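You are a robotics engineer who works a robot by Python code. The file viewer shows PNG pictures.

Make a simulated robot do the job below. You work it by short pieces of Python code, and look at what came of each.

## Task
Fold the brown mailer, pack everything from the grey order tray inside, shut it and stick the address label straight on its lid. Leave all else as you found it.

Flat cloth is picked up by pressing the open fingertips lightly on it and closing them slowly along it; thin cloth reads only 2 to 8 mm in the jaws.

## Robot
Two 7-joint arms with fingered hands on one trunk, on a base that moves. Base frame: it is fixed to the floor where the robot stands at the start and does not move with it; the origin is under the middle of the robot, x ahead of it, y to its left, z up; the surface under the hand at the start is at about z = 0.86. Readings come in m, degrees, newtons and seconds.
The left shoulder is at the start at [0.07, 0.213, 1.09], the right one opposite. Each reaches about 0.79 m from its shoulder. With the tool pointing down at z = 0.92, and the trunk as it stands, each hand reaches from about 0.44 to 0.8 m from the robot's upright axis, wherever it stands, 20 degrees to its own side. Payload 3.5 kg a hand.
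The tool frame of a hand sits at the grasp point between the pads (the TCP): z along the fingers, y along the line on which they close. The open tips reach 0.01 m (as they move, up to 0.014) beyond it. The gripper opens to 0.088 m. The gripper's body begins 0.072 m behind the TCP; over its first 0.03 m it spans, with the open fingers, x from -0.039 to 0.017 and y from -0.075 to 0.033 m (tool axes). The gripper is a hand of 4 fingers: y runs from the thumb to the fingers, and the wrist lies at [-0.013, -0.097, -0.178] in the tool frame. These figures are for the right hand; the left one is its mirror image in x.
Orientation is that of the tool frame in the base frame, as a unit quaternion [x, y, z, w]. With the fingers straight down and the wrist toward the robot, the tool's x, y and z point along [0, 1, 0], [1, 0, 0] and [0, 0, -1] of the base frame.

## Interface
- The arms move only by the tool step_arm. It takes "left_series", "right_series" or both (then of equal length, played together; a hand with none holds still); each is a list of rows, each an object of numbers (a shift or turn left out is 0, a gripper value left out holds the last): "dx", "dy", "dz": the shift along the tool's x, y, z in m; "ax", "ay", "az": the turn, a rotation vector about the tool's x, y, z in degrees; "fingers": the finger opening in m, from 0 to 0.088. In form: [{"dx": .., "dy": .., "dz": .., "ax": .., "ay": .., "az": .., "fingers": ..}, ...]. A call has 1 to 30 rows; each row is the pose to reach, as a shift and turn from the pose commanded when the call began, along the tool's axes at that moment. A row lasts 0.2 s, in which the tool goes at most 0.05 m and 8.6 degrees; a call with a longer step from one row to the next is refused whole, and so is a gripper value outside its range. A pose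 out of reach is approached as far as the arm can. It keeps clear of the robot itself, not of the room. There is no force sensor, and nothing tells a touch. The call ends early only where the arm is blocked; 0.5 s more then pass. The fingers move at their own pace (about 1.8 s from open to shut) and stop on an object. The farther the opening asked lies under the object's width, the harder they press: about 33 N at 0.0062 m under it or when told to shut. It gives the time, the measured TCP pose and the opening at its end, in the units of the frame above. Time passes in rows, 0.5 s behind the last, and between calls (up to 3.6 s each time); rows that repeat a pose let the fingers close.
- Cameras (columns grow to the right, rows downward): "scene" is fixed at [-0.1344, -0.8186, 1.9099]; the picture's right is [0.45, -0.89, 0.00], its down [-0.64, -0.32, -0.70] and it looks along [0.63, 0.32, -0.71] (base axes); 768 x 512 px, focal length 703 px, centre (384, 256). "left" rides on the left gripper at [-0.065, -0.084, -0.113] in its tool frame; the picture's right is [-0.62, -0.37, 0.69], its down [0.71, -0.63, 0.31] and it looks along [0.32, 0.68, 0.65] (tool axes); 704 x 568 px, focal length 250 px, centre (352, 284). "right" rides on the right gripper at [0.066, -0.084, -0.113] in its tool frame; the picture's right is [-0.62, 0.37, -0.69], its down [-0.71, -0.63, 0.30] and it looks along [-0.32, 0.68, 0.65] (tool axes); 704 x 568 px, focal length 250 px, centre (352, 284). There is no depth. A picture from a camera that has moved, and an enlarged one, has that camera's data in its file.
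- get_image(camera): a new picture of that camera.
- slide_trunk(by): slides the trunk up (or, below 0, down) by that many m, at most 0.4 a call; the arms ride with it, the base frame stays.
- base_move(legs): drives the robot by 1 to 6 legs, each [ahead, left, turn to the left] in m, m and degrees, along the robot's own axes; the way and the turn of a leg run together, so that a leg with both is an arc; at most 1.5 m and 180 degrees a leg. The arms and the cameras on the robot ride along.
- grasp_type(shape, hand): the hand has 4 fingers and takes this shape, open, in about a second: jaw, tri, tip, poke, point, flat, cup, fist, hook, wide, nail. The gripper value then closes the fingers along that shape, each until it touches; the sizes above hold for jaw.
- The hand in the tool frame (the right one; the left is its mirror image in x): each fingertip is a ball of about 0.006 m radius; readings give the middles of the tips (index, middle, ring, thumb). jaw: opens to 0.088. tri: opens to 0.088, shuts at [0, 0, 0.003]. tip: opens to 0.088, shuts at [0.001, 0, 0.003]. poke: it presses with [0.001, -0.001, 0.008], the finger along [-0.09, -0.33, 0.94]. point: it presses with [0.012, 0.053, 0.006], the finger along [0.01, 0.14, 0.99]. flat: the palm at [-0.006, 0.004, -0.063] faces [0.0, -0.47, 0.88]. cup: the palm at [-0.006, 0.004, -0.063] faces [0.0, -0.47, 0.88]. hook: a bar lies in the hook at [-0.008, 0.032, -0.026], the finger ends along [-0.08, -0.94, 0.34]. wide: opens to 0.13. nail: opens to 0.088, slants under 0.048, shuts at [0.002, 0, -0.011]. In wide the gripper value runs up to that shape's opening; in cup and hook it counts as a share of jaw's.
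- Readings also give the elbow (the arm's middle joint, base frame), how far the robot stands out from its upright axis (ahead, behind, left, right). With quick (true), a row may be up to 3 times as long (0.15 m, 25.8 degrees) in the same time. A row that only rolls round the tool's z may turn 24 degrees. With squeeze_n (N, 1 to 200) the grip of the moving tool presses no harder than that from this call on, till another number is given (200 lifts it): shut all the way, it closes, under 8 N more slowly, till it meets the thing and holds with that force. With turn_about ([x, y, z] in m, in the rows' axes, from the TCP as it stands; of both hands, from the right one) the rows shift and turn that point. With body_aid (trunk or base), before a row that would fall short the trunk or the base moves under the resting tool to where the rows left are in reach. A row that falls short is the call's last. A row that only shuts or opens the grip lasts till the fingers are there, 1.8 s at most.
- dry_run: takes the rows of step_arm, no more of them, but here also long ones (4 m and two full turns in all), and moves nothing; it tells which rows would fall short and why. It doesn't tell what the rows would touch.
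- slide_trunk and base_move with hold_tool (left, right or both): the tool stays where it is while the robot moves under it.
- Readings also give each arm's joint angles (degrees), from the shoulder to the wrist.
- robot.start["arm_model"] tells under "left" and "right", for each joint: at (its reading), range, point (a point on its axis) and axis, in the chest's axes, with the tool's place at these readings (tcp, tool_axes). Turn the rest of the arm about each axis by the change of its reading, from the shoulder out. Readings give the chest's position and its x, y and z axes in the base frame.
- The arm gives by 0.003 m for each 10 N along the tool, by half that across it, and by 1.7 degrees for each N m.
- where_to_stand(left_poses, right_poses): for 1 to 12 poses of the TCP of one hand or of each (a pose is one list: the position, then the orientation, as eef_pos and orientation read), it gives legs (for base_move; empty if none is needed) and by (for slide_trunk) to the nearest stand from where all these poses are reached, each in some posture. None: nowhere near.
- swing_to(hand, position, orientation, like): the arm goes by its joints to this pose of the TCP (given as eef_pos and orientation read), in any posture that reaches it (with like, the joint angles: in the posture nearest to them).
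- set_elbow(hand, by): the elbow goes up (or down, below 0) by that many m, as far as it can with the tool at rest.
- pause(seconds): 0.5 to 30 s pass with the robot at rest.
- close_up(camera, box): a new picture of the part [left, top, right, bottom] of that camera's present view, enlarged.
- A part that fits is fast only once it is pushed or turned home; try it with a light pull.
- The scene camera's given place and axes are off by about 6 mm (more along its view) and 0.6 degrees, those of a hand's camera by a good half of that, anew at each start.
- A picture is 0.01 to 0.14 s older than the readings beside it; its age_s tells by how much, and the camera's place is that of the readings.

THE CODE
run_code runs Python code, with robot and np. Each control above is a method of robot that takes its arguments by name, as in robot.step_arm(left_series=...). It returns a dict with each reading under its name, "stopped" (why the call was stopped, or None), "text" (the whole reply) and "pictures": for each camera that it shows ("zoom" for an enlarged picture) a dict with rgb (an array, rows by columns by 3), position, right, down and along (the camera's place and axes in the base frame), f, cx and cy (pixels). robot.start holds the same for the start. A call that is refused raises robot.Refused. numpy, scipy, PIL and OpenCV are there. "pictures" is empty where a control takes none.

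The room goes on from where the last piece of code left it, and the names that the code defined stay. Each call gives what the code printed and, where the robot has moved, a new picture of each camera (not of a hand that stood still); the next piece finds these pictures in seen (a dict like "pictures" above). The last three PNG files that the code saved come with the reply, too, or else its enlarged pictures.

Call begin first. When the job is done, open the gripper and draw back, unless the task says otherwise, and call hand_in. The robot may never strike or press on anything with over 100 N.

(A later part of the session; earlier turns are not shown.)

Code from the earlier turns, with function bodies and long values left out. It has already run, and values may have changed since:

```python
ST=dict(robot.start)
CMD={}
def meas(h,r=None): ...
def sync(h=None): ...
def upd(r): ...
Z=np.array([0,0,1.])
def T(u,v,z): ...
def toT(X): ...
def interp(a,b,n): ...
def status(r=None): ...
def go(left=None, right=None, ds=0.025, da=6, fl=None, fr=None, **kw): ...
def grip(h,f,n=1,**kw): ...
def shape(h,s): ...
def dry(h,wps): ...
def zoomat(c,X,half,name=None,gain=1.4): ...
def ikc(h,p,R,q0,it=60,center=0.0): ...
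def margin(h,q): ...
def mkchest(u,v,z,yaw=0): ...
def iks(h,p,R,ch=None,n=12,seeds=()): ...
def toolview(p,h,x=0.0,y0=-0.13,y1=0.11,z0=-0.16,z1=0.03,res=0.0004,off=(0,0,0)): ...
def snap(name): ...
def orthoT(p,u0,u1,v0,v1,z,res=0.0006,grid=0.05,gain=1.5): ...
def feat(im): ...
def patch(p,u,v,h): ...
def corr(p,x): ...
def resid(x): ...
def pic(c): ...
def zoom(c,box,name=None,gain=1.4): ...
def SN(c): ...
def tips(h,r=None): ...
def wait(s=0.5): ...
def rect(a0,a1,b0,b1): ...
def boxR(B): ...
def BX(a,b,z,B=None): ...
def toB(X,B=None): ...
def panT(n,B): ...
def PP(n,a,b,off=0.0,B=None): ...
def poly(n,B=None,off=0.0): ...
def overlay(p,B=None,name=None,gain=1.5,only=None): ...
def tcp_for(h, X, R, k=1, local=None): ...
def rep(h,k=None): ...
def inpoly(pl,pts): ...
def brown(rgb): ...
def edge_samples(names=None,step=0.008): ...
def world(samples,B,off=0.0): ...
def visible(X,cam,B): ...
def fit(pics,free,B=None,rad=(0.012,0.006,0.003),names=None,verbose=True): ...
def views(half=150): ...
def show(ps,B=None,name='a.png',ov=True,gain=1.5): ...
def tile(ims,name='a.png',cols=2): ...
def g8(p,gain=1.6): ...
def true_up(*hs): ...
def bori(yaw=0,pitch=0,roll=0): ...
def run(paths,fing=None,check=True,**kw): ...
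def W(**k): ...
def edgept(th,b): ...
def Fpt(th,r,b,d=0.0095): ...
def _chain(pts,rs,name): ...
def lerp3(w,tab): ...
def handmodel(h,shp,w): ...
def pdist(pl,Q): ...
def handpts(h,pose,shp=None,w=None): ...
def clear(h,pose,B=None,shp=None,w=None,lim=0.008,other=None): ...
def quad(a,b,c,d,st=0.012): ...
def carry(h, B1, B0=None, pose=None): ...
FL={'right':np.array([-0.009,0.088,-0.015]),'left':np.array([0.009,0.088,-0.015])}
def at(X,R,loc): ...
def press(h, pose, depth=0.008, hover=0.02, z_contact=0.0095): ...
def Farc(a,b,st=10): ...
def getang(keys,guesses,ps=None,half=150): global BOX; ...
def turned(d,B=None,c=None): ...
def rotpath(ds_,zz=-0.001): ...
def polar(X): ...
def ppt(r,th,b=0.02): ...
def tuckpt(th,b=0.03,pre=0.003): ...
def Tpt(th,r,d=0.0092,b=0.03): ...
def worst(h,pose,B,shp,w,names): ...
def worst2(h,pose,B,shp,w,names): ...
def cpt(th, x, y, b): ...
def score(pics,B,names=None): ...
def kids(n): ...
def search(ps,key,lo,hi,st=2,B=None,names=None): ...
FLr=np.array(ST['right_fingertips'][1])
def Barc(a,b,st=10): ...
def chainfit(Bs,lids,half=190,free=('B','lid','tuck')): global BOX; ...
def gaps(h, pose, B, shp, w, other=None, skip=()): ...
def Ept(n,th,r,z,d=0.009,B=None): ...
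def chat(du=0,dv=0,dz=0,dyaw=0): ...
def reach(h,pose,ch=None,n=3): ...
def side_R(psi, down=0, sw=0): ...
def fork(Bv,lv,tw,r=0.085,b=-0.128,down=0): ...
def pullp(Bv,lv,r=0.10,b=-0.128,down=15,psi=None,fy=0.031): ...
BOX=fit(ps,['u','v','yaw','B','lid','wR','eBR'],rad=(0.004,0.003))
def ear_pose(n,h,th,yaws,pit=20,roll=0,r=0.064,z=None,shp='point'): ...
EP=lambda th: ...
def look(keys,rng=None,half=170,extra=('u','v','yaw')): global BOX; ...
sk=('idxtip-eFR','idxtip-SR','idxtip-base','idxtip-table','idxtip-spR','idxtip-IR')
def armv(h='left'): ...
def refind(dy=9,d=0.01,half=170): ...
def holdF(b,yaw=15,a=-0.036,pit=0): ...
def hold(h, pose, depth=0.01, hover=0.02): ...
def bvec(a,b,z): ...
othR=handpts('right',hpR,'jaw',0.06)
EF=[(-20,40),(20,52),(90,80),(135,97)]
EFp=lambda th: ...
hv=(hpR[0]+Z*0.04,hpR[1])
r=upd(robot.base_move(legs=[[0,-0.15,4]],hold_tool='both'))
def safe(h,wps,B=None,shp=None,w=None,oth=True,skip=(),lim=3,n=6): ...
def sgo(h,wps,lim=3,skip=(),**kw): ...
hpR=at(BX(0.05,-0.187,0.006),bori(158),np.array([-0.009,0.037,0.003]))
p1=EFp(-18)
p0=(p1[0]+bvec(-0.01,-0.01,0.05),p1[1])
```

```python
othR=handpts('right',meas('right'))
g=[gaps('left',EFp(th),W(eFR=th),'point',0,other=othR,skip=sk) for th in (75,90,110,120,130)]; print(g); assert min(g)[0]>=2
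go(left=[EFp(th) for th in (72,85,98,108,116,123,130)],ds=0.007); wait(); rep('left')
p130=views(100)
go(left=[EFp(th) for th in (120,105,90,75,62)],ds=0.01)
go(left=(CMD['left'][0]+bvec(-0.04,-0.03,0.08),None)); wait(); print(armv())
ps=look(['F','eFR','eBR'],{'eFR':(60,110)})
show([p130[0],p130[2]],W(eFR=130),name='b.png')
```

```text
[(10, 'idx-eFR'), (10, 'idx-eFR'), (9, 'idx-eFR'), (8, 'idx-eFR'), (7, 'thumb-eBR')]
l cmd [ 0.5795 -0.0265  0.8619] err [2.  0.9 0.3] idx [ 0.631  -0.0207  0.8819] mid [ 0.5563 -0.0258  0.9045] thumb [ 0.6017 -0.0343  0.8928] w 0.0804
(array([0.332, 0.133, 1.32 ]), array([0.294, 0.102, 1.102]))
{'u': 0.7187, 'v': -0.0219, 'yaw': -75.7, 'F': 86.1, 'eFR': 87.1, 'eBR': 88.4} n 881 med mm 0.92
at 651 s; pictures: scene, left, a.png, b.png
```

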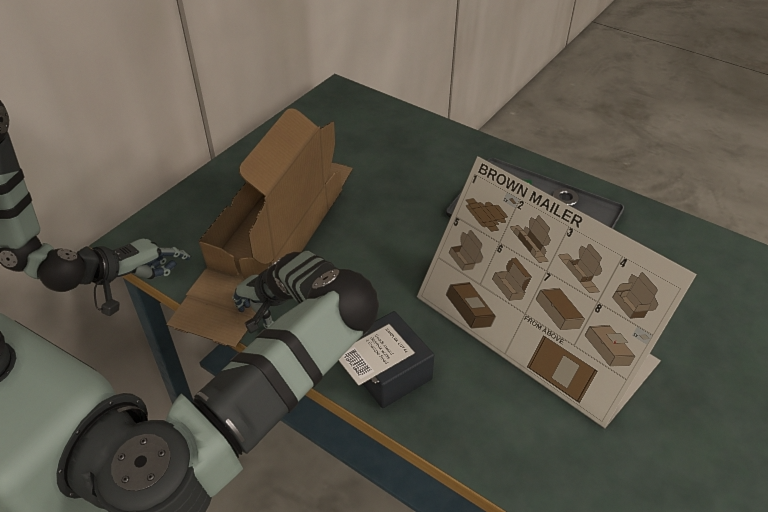

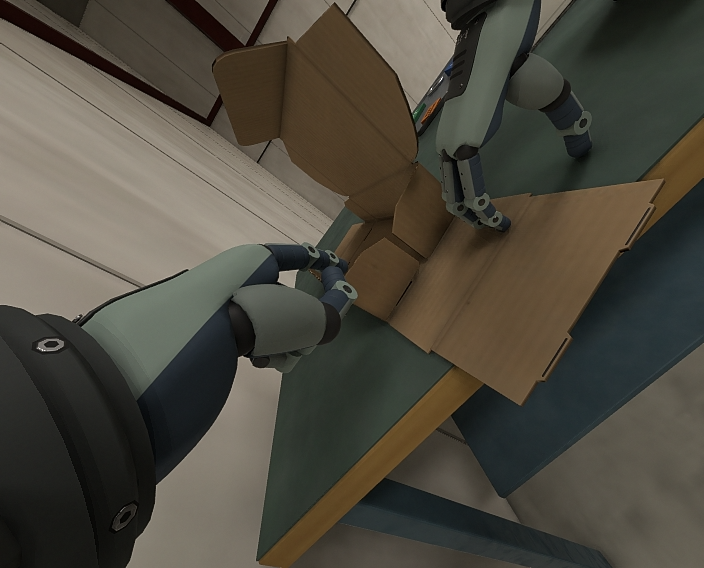

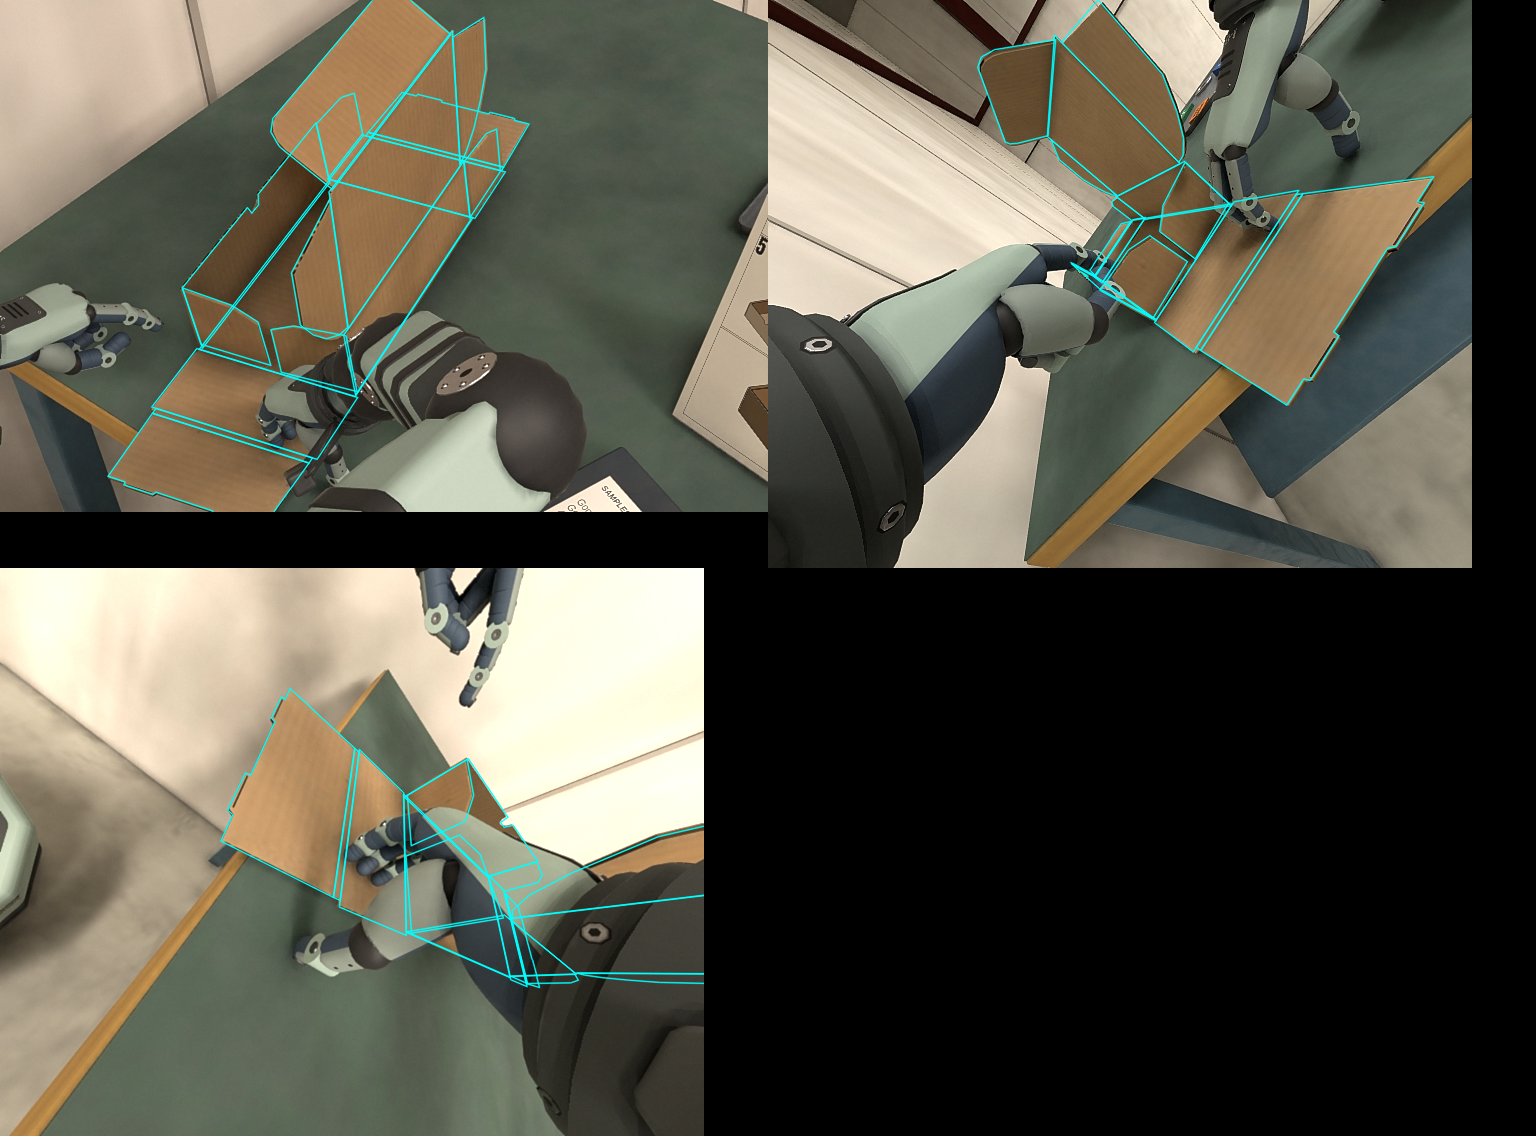

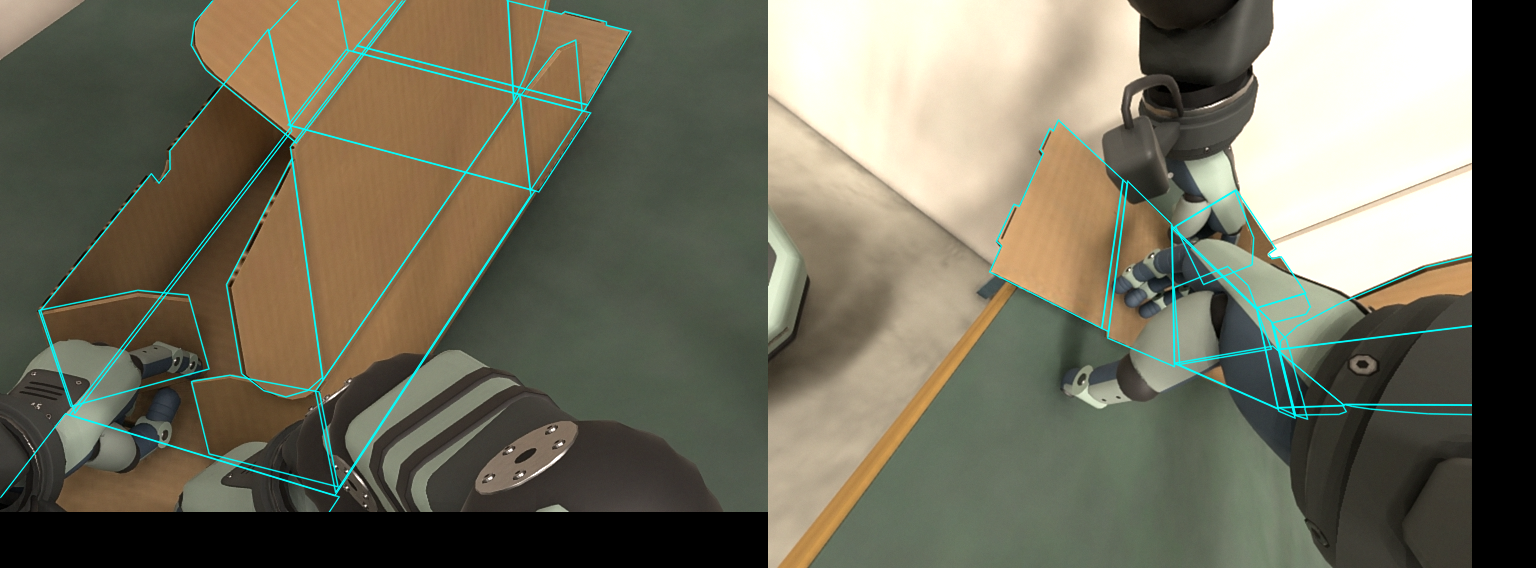

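```python
def SW(side,s,rel,B=None):
    B=dict(B or BOX); B['S'+side]=s; B['sp'+side]=rel/2; B['I'+side]=rel/2; return B
def Ipt(side,s,rel,r,a=0,d=0.009):
    sb=1 if side=='L' else -1; return PP('I'+side,a,sb*(0.2065+r),-d,SW(side,s,rel))
def Spt(side,s,r,a=0,d=0.009):
    sb=1 if side=='L' else -1; return PP('S'+side,a,sb*(0.1255+r),-d,SW(side,s,0))
ST1=[(0,0,135,50),(30,10,125,42),(60,22,112,30),(88,35,100,18),(90,70,98,8),(90,100,98,0)]
def lift_pose(s,rel,yaw,pit,a=-0.012): return at(Ipt('R',s,rel,0.058,a),bori(yaw,pit),FLr)
hpL=holdF(0.005,18); othL=handpts('left',hpL,'jaw',0.06)
for x in ST1: print(x,{k:v for k,v in clear('right',lift_pose(*x),SW('R',*x[:2]),'flat',0,lim=0.012,other=othL).items()},clear('left',hpL,SW('R',*x[:2]),'jaw',0.06,lim=0.02).get('idx-IR'))
fin=(BX(0,-0.1225,0.035),bori(90,0)); j0=at(Ipt('R',55,38,0.055),bori(90,20),np.array([-0.009,0.05,0.003]))
for du,dv,dy in ((0.03,0.08,-4),(0.0,0.10,-4),(0.05,0.10,-4),(0.0,0.14,-8)):
    ch=chat(du,dv,0,dy); print(du,dv,dy,'holder',reach('left',hpL,ch),[reach('right',p,ch) for p in [lift_pose(*x) for x in ST1[::2]]+[j0,fin]])
print(toT(np.array(ST['chest position'])))
```

```text
(0, 0, 135, 50) {'midtip-IR': 3, 'ring-IR': 9, 'ringtip-IR': 8, 'mid-IR': 6, 'idxtip-IR': 10} None
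(30, 10, 125, 42) {'ringtip-IR': 1, 'midtip-IR': 2, 'mid-IR': 11, 'ring-IR': 9} None
(60, 22, 112, 30) {'ringtip-IR': 1, 'midtip-IR': 0} None
(88, 35, 100, 18) {'ringtip-IR': 3, 'midtip-IR': -2, 'idxtip-IR': 8} None
(90, 70, 98, 8) {'ringtip-IR': 1, 'midtip-IR': -3, 'mid-IR': 9, 'idxtip-IR': 1} None
(90, 100, 98, 0) {'midtip-IR': -4, 'ring-IR': 6, 'ringtip-IR': -1, 'mid-IR': 4, 'idxtip-IR': -5, 'idx-IR': 3} None
0.03 0.08 -4 holder (35, [0.43, 0.13, 1.24]) [(27, [0.32, -0.48, 1.0]), (18, [0.44, -0.41, 1.18]), (23, [0.44, -0.34, 1.25]), (19, [0.38, -0.4, 1.03]), (17, [0.44, -0.31, 1.22])]
0.0 0.1 -4 holder (47, [0.39, 0.18, 1.19]) [(28, [0.29, -0.47, 1.01]), (20, [0.41, -0.35, 1.27]), (28, [0.41, -0.34, 1.25]), (24, [0.36, -0.4, 1.04]), (20, [0.41, -0.3, 1.21])]
0.05 0.1 -4 holder (33, [0.45, 0.14, 1.26]) [(26, [0.32, -0.48, 1.0]), (13, [0.42, -0.45, 1.1]), (25, [0.45, -0.33, 1.27]), (16, [0.42, -0.4, 1.07]), (21, [0.46, -0.3, 1.23])]
0.0 0.14 -8 holder (50, [0.41, 0.21, 1.21]) [(30, [0.27, -0.45, 1.02]), (20, [0.38, -0.38, 1.24]), (30, [0.39, -0.34, 1.25]), (22, [0.3, -0.39, 1.01]), (22, [0.4, -0.3, 1.22])]
[ 0.0473 -0.231   1.2061]
at 651 s; pictures: none, as the robot has not moved
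```

```python
go(right=(meas('right')[0]+Z*0.012,None),ds=0.008); wait(); sync('right')
print(sgo('right',(CMD['right'][0]+bvec(0.06,-0.03,0.03),None),lim=0))
print(sgo('left',(T(0.58,0.07,0.99),bori(30,5))))
shape('left','jaw'); sync('left'); grip('left',0.06)
r=upd(robot.base_move(legs=[[0.015,0.10,-4]],hold_tool='both')); print(r['stopped'],r['robot x, y, heading']); sync()
ps=look(['F','B','lid','eBR','eFR']); print(armv())
hpL=holdF(0.005,16)
print(sgo('left',[(hpL[0]+Z*0.10,hpL[1]),(hpL[0]+Z*0.025,hpL[1])])); hold('left',hpL,hover=0.015); print(armv()); status()
```

```text
(11, 'palm-wR')
(30, '')
None [0.0416, -0.1385, -8.8]
{'u': 0.7182, 'v': -0.0226, 'yaw': -75.8, 'F': 85.8, 'B': 91.0, 'lid': -1.0, 'eBR': 90.8, 'eFR': 87.4} n 879 med mm 0.68
(array([0.359, 0.124, 1.39 ]), array([0.475, 0.192, 1.212]))
(4, 'thumbbase-F')
l cmd [0.6878 0.0409 0.862 ] err [0.2 1.1 9.6] idx [0.7012 0.0093 0.8696] mid [0.7133 0.0162 0.8695] thumb [0.6693 0.0743 0.8683] w 0.0597
(array([0.418, 0.135, 1.211]), array([0.598, 0.177, 1.086]))
L T [0.688  0.0421 0.8716] err [0.2 1.1 9.6] deg 1.4 w 0.0597 q [96.3, 10.1, -5.1, 47.8, -44.6, -24.5, -42.0] elb [0.42 0.13 1.21]
R T [ 0.5225 -0.2164  0.9114] err [-2.2  1.3  0.2] deg 0.2 w 0.058 q [108.8, 34.3, 45.9, 102.6, 17.4, -17.3, -99.1] elb [ 0.37 -0.49  1.27]
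at 668 s; pictures: scene, right, left, a.png
```

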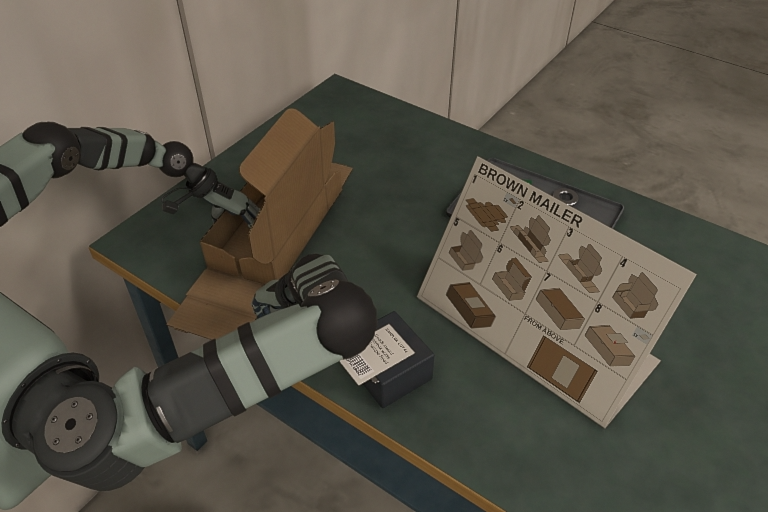

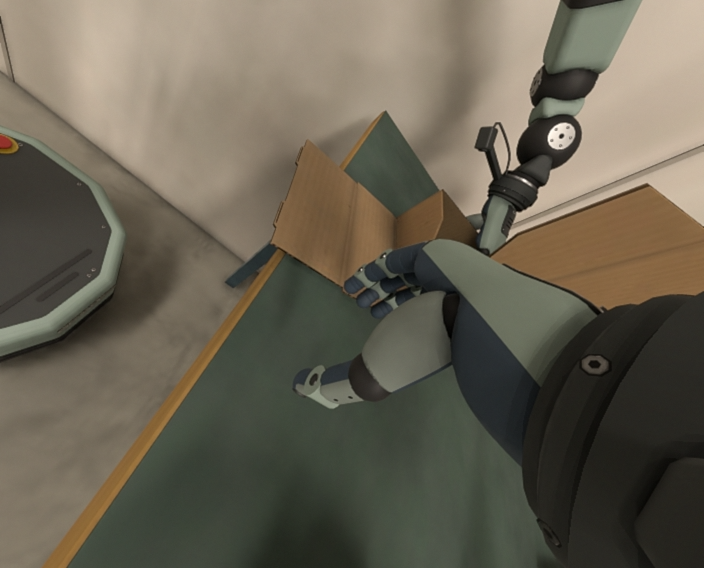

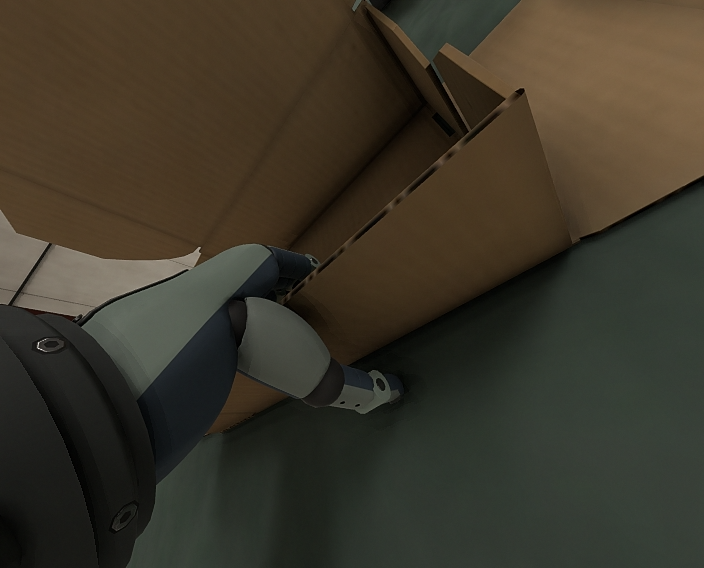

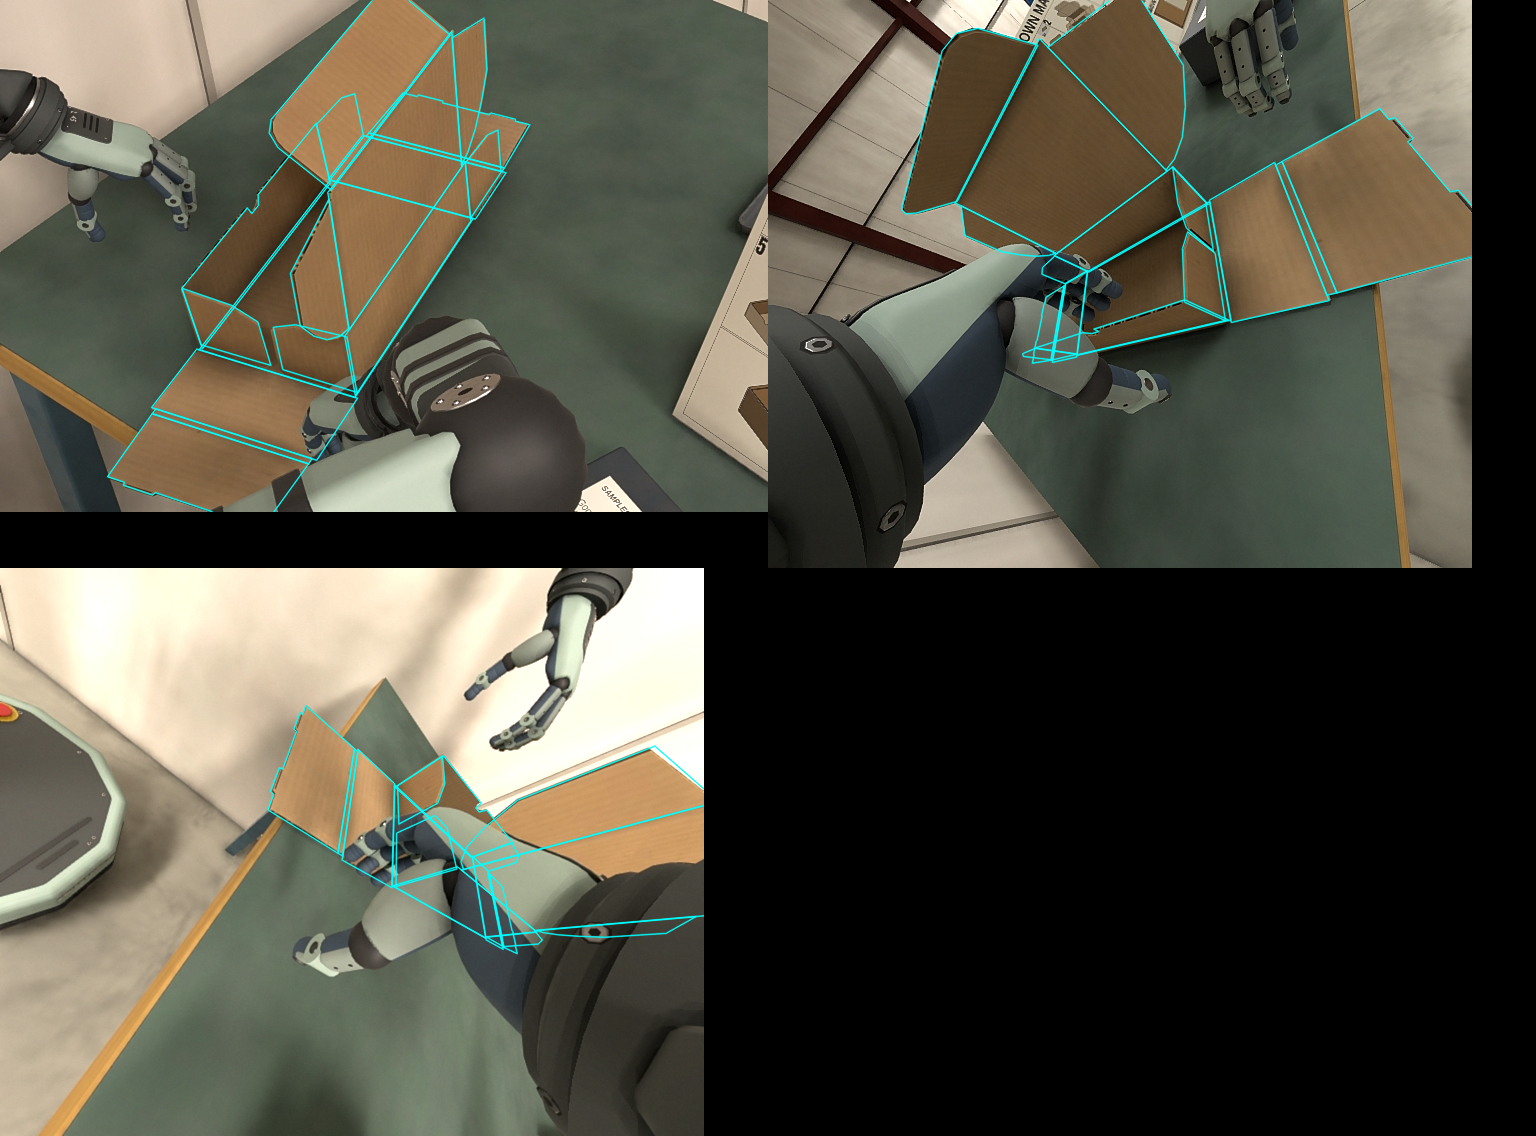

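```python
PK_=dict(down=28,r=0.095,b=-0.132,fy=0.036)
p1=pullp(97,0,psi=-5,**PK_); p0=(p1[0]-p1[1].apply([0,0,0.075]),p1[1])
w=[(CMD['right'][0]+bvec(0,-0.03,0.08),None),p0]
print(sgo('right',w)); true_up('right'); print(sgo('right',p1,ds=0.015))
go(right=[pullp(85,0,**PK_),pullp(68,0,**PK_)],ds=0.012); wait()
ps=chainfit(range(60,90,3),range(-15,9,3))
go(right=[pullp(80,0,**PK_),pullp(92,0,**PK_)],ds=0.012)
go(right=(CMD['right'][0]-CMD['right'][1].apply([0,0,0.075]),None)); wait()
ps=chainfit(range(75,99,3),range(-15,9,3)); ps=look(['F','B','lid','eBR','eFR','wR'])
```

```text
(18, 'ringtip-wR')
(11, 'palm-wR')
{'B': 68.8, 'lid': -0.1, 'tuck': 52.5} n 1020 med mm 0.90
{'B': 82.0, 'lid': -0.7, 'tuck': 54.9} n 1023 med mm 1.05
{'u': 0.7201, 'v': -0.023, 'yaw': -75.8, 'F': 87.1, 'B': 83.3, 'lid': -2.2, 'eBR': 87.6, 'eFR': 88.4, 'wR': -0.9} n 1027 med mm 0.80
at 682 s; pictures: scene, right, a.png
```

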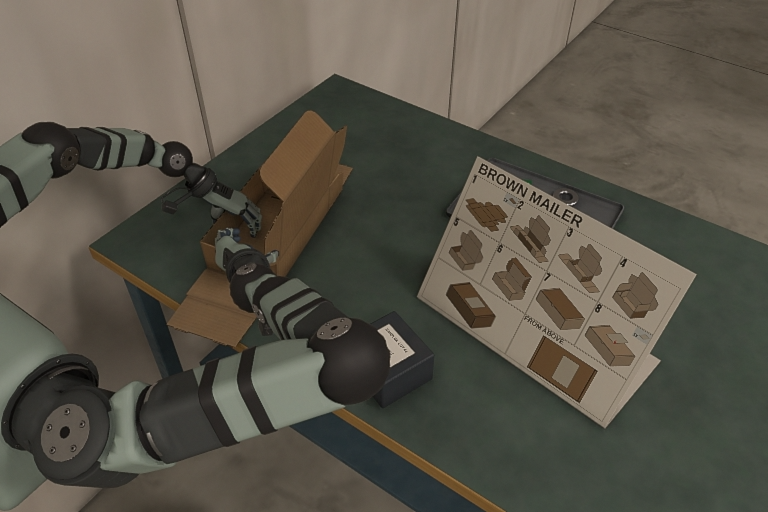

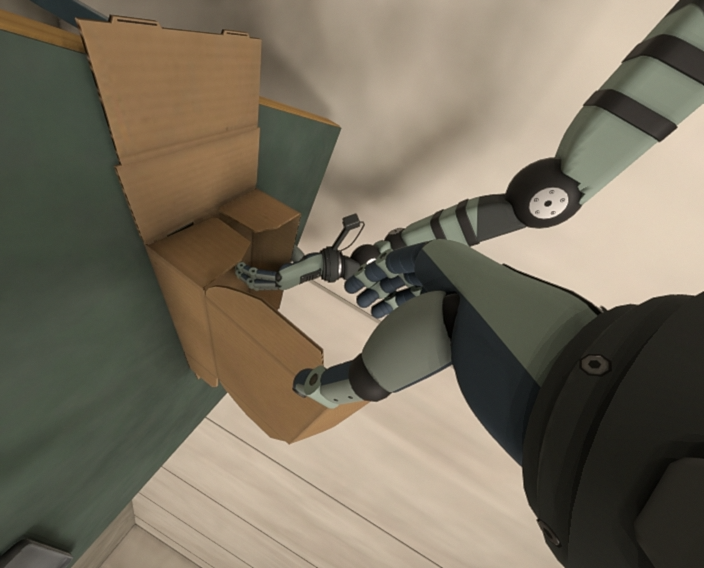

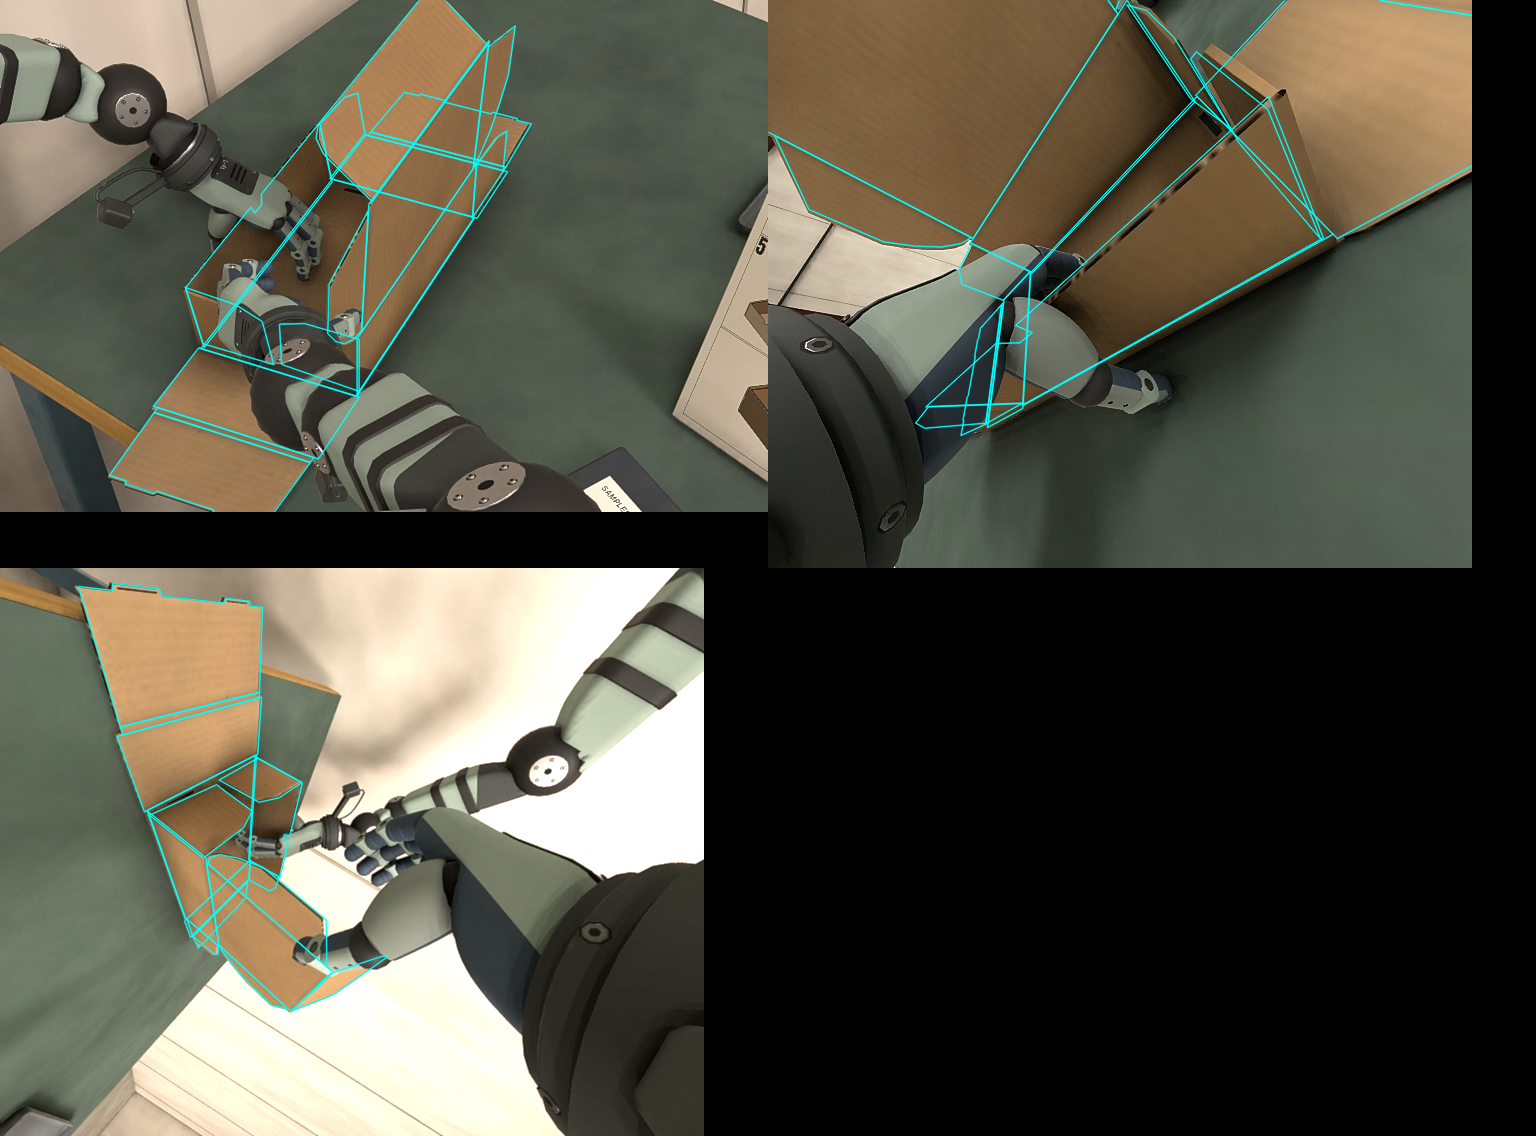

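```python
def lift_pose(s,rel,yaw,pit,a=-0.012,d=0.009,r=0.058): return at(Ipt('R',s,rel,r,a,d),bori(yaw,pit),FL['right'])
go(right=(CMD['right'][0]+bvec(0.03,-0.05,-0.02),None))
shape('right','flat'); sync('right')
p1=lift_pose(0,0,135,50,d=0.018); p0=(p1[0]-p1[1].apply([0,0.04,0.04]),p1[1]); pm=(p0[0]+Z*0.12,p0[1])
print(toT(p0[0]),toT(p1[0]),dry('right',[pm,p0,p1]+[lift_pose(*x) for x in ST1]))
print(safe('right',[pm,p0,p1],lim=-99))
```

```text
[ 0.401  -0.1586  0.763 ] [ 0.4299 -0.1102  0.7679] every row is in reach
(8, 'ringtip-IR')
at 684 s; pictures: scene, right
```

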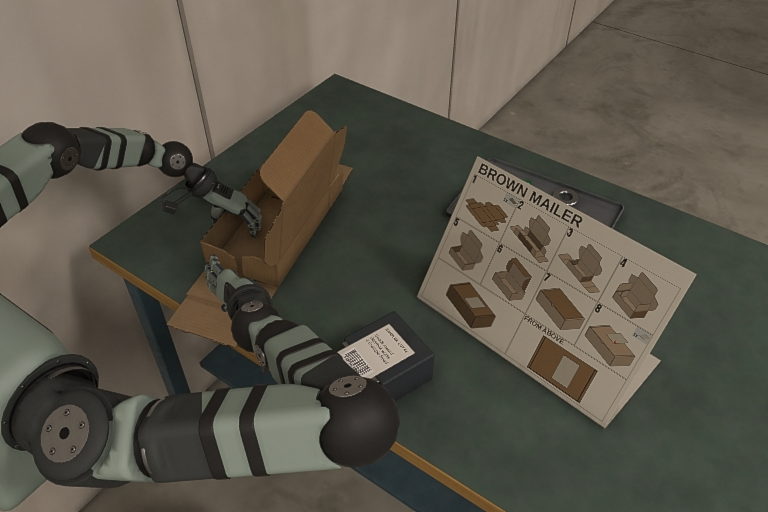

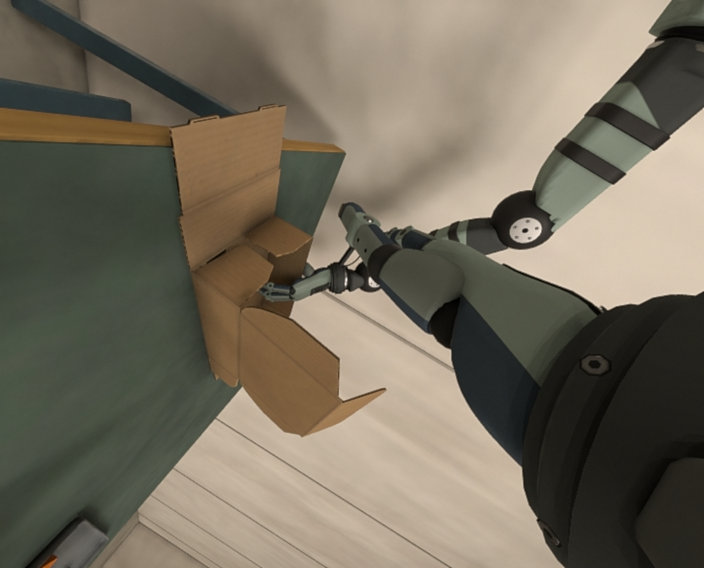

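```python
go(right=[pm,p0]); true_up('right'); print(armv('right')); go(right=p1,ds=0.012); wait(); rep('right')
def dens(L,n=3):
    L=np.array(L,float); return [tuple(L[i]+(L[i+1]-L[i])*t) for i in range(len(L)-1) for t in np.arange(1,n+1)/n]
go(right=[lift_pose(*x) for x in [ST1[0]]+dens(ST1[:3])],ds=0.012); wait(); rep('right')
def sidefit(side,Ss,rels,half=130,ps=None):
    global BOX
    ps=ps or [zoomat('scene',BX(0,0.12 if side=='L' else -0.12,0.05),half),pic('left'),pic('right')]
    best=max((score(ps,SW(side,s,r),['S'+side,'I'+side]),s,r) for s in Ss for r in rels); print(best)
    BOX=SW(side,best[1],best[2]); BOX=fit(ps,['S'+side,'sp'+side,'I'+side],rad=(0.006,0.004,0.003)); show(ps); return ps
ps=sidefit('R',range(45,78,3),range(0,45,4))
```

```text
(array([ 0.283, -0.498,  1.011]), array([ 0.262, -0.388,  0.818]))
r cmd [ 0.4299 -0.1102  0.7679] err [-1.   0.3  1.4] idx [ 0.439  -0.0735  0.8439] mid [ 0.4593 -0.0768  0.8488] thumb [ 0.4   -0.091  0.831] w 0.0807
r cmd [ 0.4813 -0.0889  0.9317] err [0.2 2.  1.2] idx [ 0.5237 -0.0437  0.9907] mid [ 0.5411 -0.0547  0.9892] thumb [ 0.4791 -0.0457  0.9904] w 0.0807
(98.3, 63, 16)
{'SR': 62.5, 'spR': -32.2, 'IR': 53.4} n 649 med mm 0.90
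at 696 s; pictures: scene, right, a.png
```

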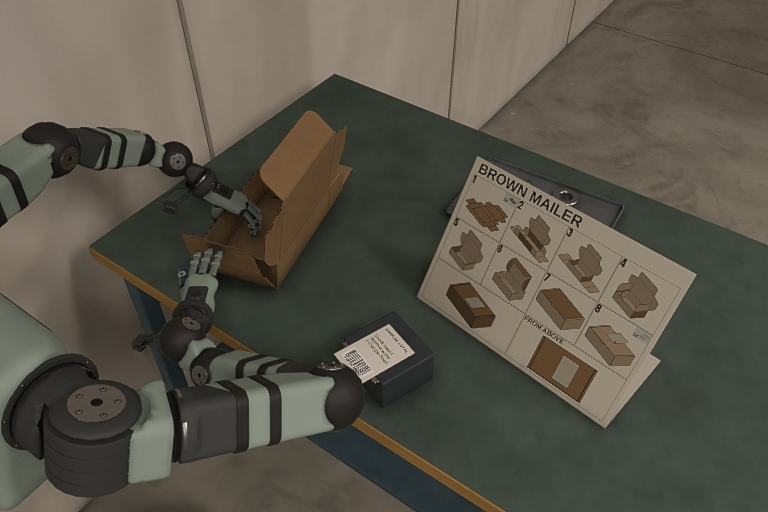

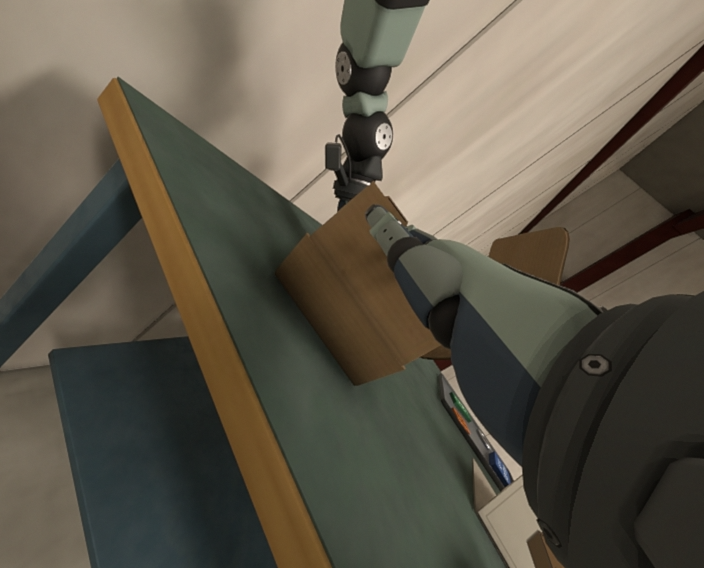

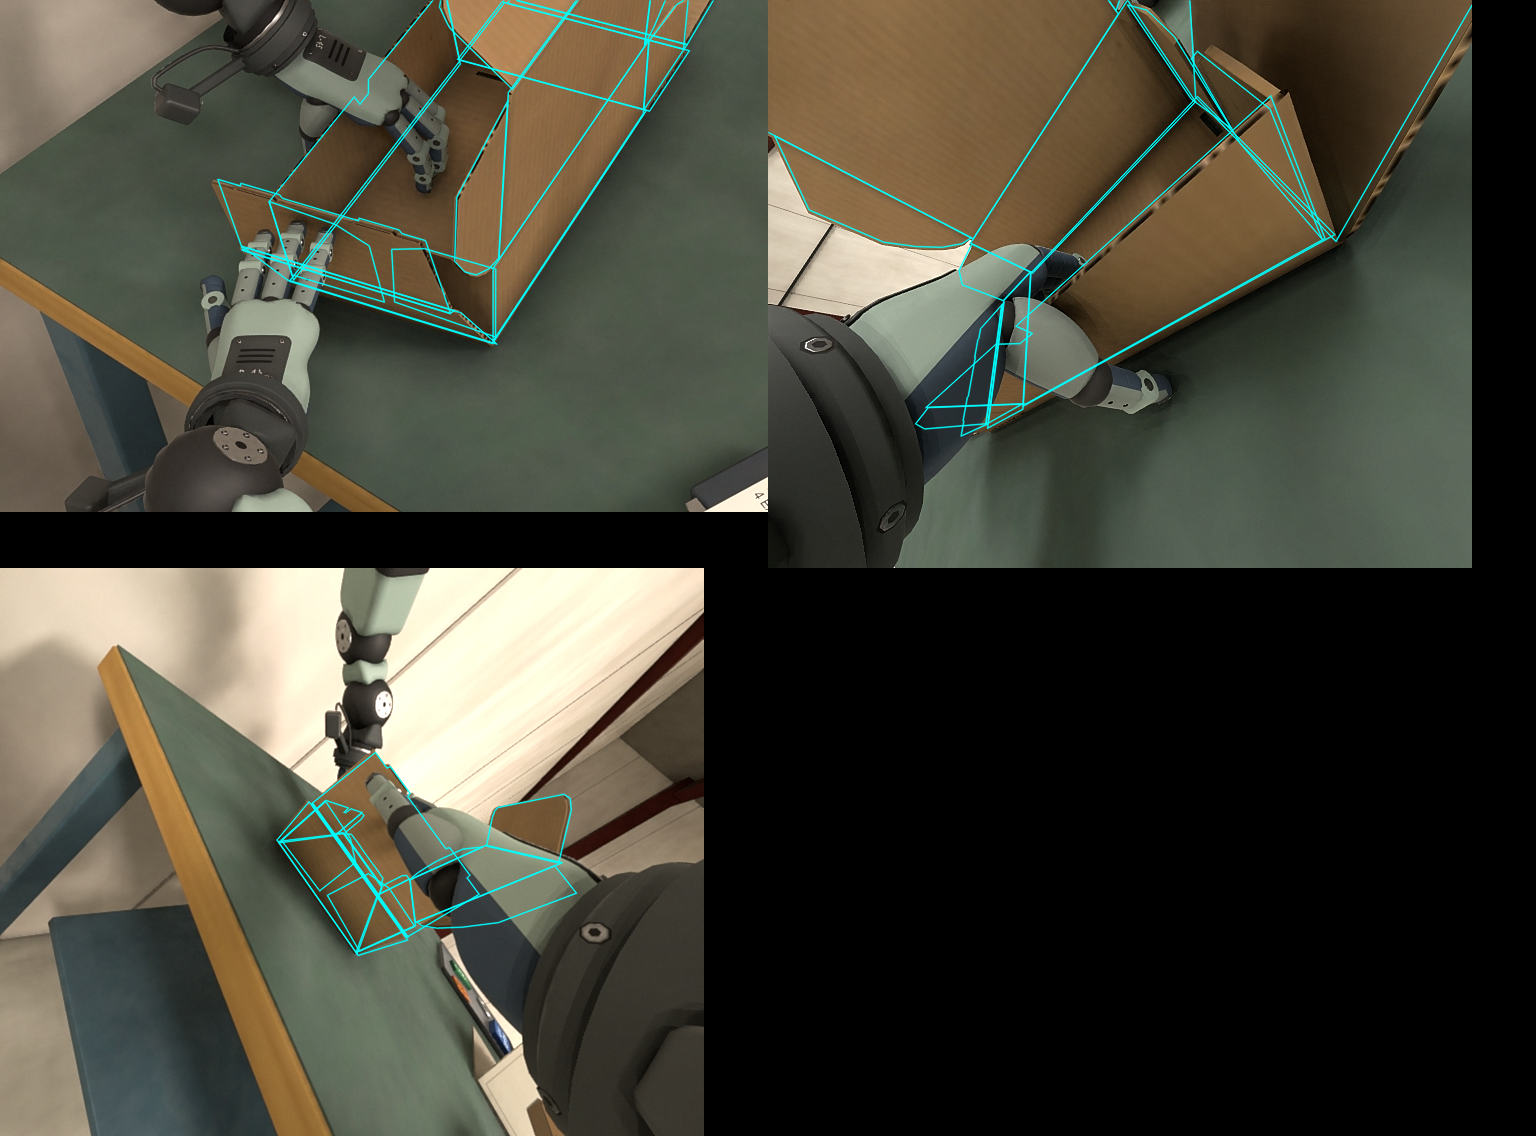

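```python
def sidefit(side,Ss,rels,half=130,ps=None):
    global BOX
    ps=ps or [zoomat('scene',BX(0,0.12 if side=='L' else -0.12,0.05),half),pic('left'),pic('right')]
    best=max((score(ps,SW(side,s,r),['S'+side,'I'+side]),s,r) for s in Ss for r in rels); print(best)
    BOX=SW(side,best[1],best[2]); BOX=fit(ps,['S'+side,'I'+side],rad=(0.006,0.004,0.003)); show(ps); return ps
go(right=[lift_pose(*x,d=0.011) for x in dens(ST1[2:4])],ds=0.01); wait(); rep('right')
go(right=[lift_pose(*x,d=0.012,r=0.055) for x in dens(ST1[3:6])],ds=0.008); wait(); rep('right')
ps=sidefit('R',range(75,96,3),range(70,125,4))
```

```text
r cmd [ 0.5415 -0.0608  0.9549] err [ 0.9 -0.6  1.8] idx [ 0.6023 -0.0235  1.0009] mid [ 0.6184 -0.0369  0.9994] thumb [ 0.5589 -0.0159  1.0083] w 0.0807
r cmd [ 0.5694 -0.0521  0.9265] err [0.4 1.7 1.7] idx [ 0.6408 -0.0114  0.9488] mid [ 0.6537 -0.0268  0.9412] thumb [ 0.6015 -0.0006  0.9671] w 0.0807
(79.5, 87, 98)
{'SR': 87.8, 'IR': 48.9} n 650 med mm 1.20
at 702 s; pictures: scene, right, a.png
```

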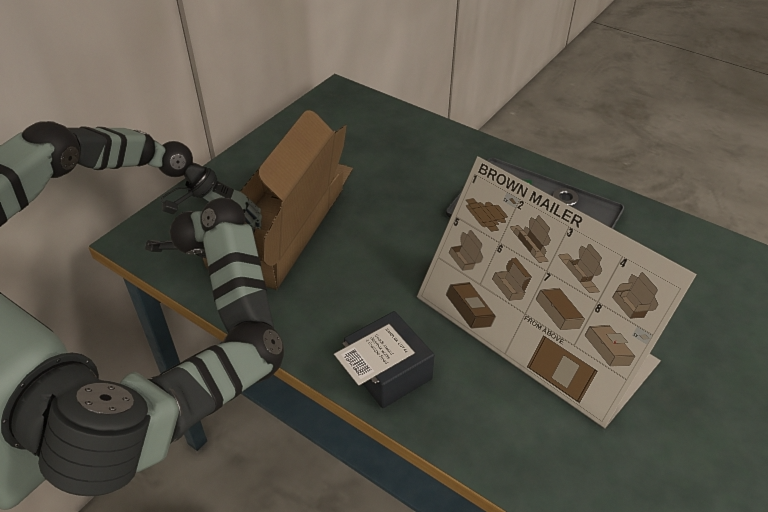

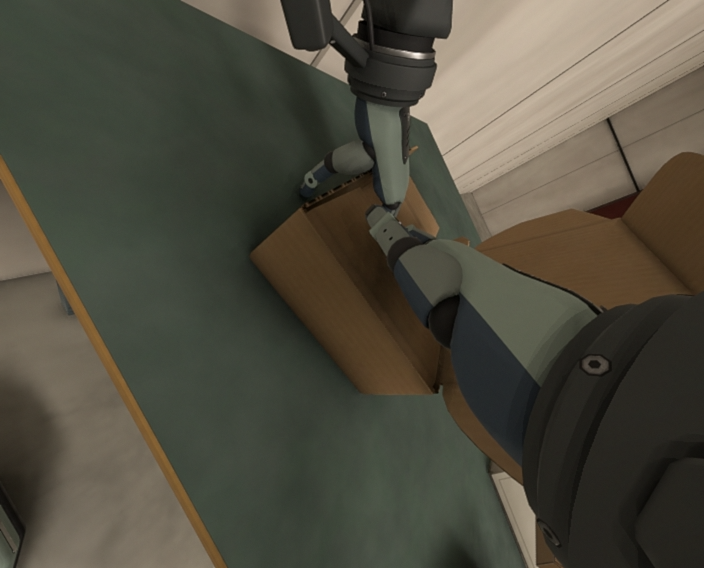

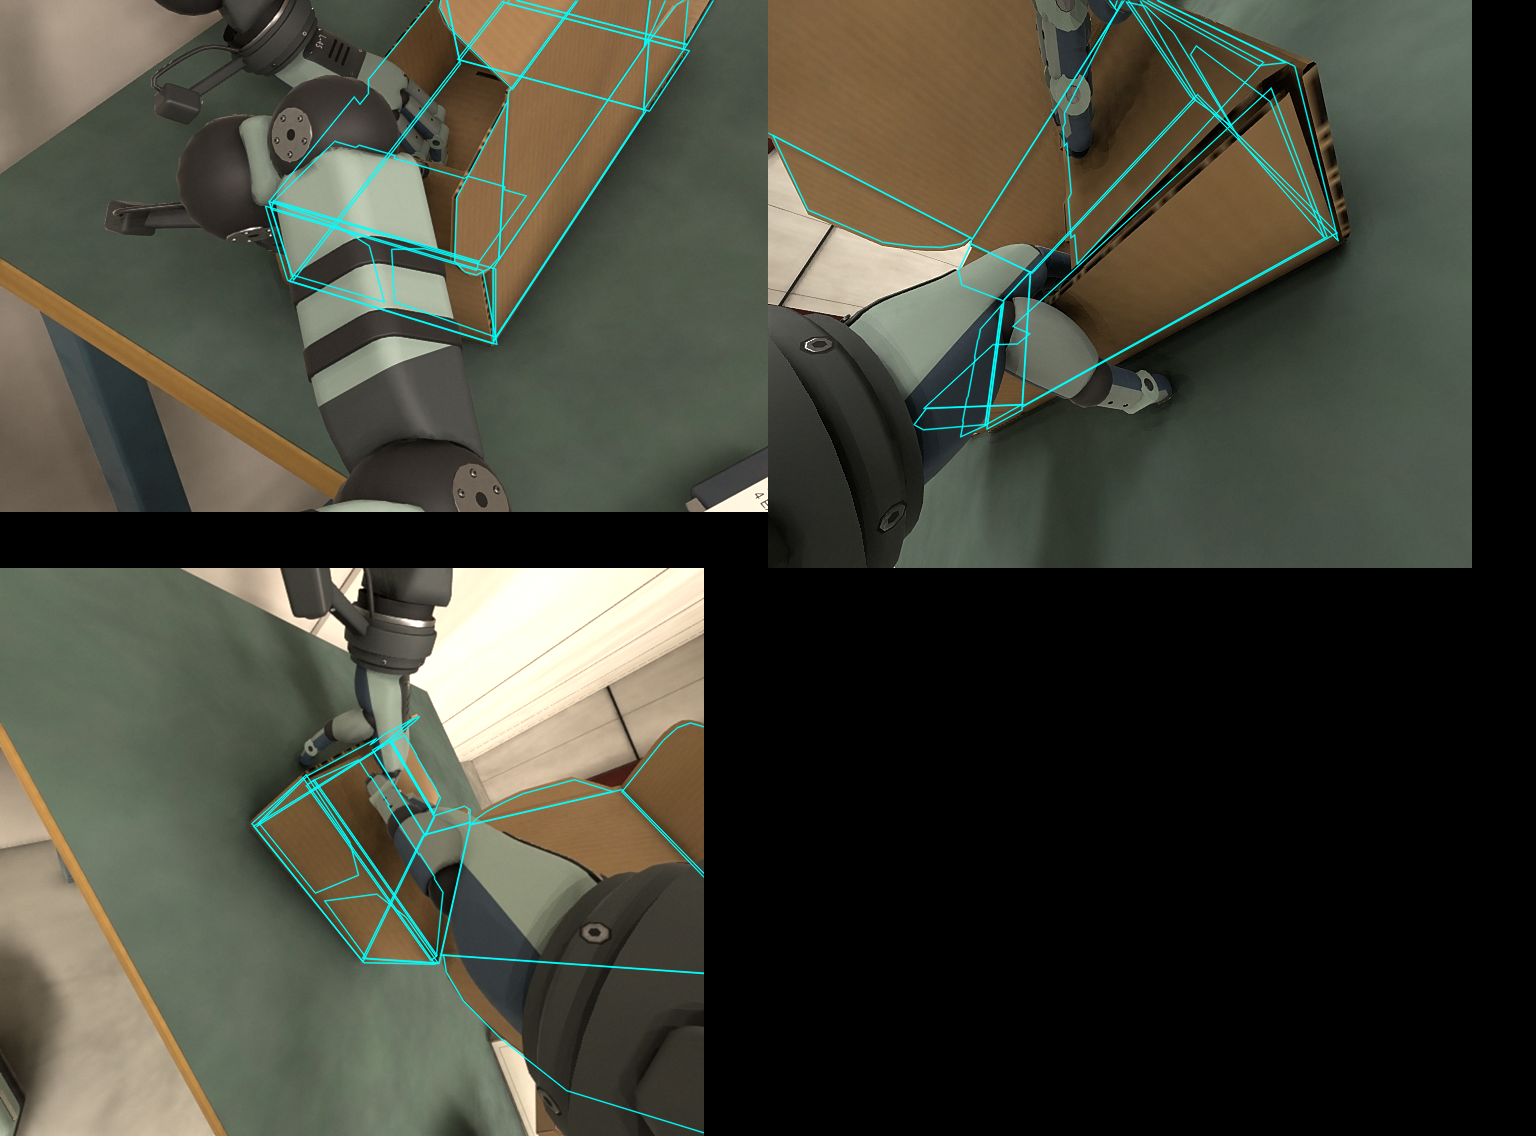

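```python
go(right=[lift_pose(*x,d=0.013,r=0.055) for x in [(88,80,98,5),(80,60,98,10),(65,45,98,14),(50,30,98,18),(42,20,98,20)]],ds=0.012)
go(right=(CMD['right'][0]+bvec(0,-0.01,0.045),None))
ps=sidefit('R',range(42,75,3),range(20,80,4))
print(BOX['spR']+BOX['IR'])
```

```text
Traceback (most recent call last):
  File "code122", line 1, in <module>
    go(right=[lift_pose(*x,d=0.013,r=0.055) for x in [(88,80,98,5),(80,60,98,10),(65,45,98,14),(50,30,98,18),(42,20,98,20)]],ds=0.012)
    ~~^^^^^^^^^^^^^^^^^^^^^^^^^^^^^^^^^^^^^^^^^^^^^^^^^^^^^^^^^^^^^^^^^^^^^^^^^^^^^^^^^^^^^^^^^^^^^^^^^^^^^^^^^^^^^^^^^^^^^^^^^^^^^^^^
  File "code8", line 48, in go
    return run(paths,fing={'left':fl,'right':fr},**kw)
  File "code28", line 8, in run
    if 'short' in t: raise RuntimeError('DRY: '+' | '.join(l for l in t.split('\n') if 'short' in l))
                     ^^^^^^^^^^^^^^^^^^^^^^^^^^^^^^^^^^^^^^^^^^^^^^^^^^^^^^^^^^^^^^^^^^^^^^^^^^^^^^^^
RuntimeError: DRY: right hand would fall short: row 17 (row 17: joint 2, 5 at its end (1 is at the shoulder); short by 0.011 m and 1.0 degrees; another posture of the arm reaches the last pose; with body_aid the robot looks for a place from which the rows are in reach)
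at 702 s; pictures: scene
```

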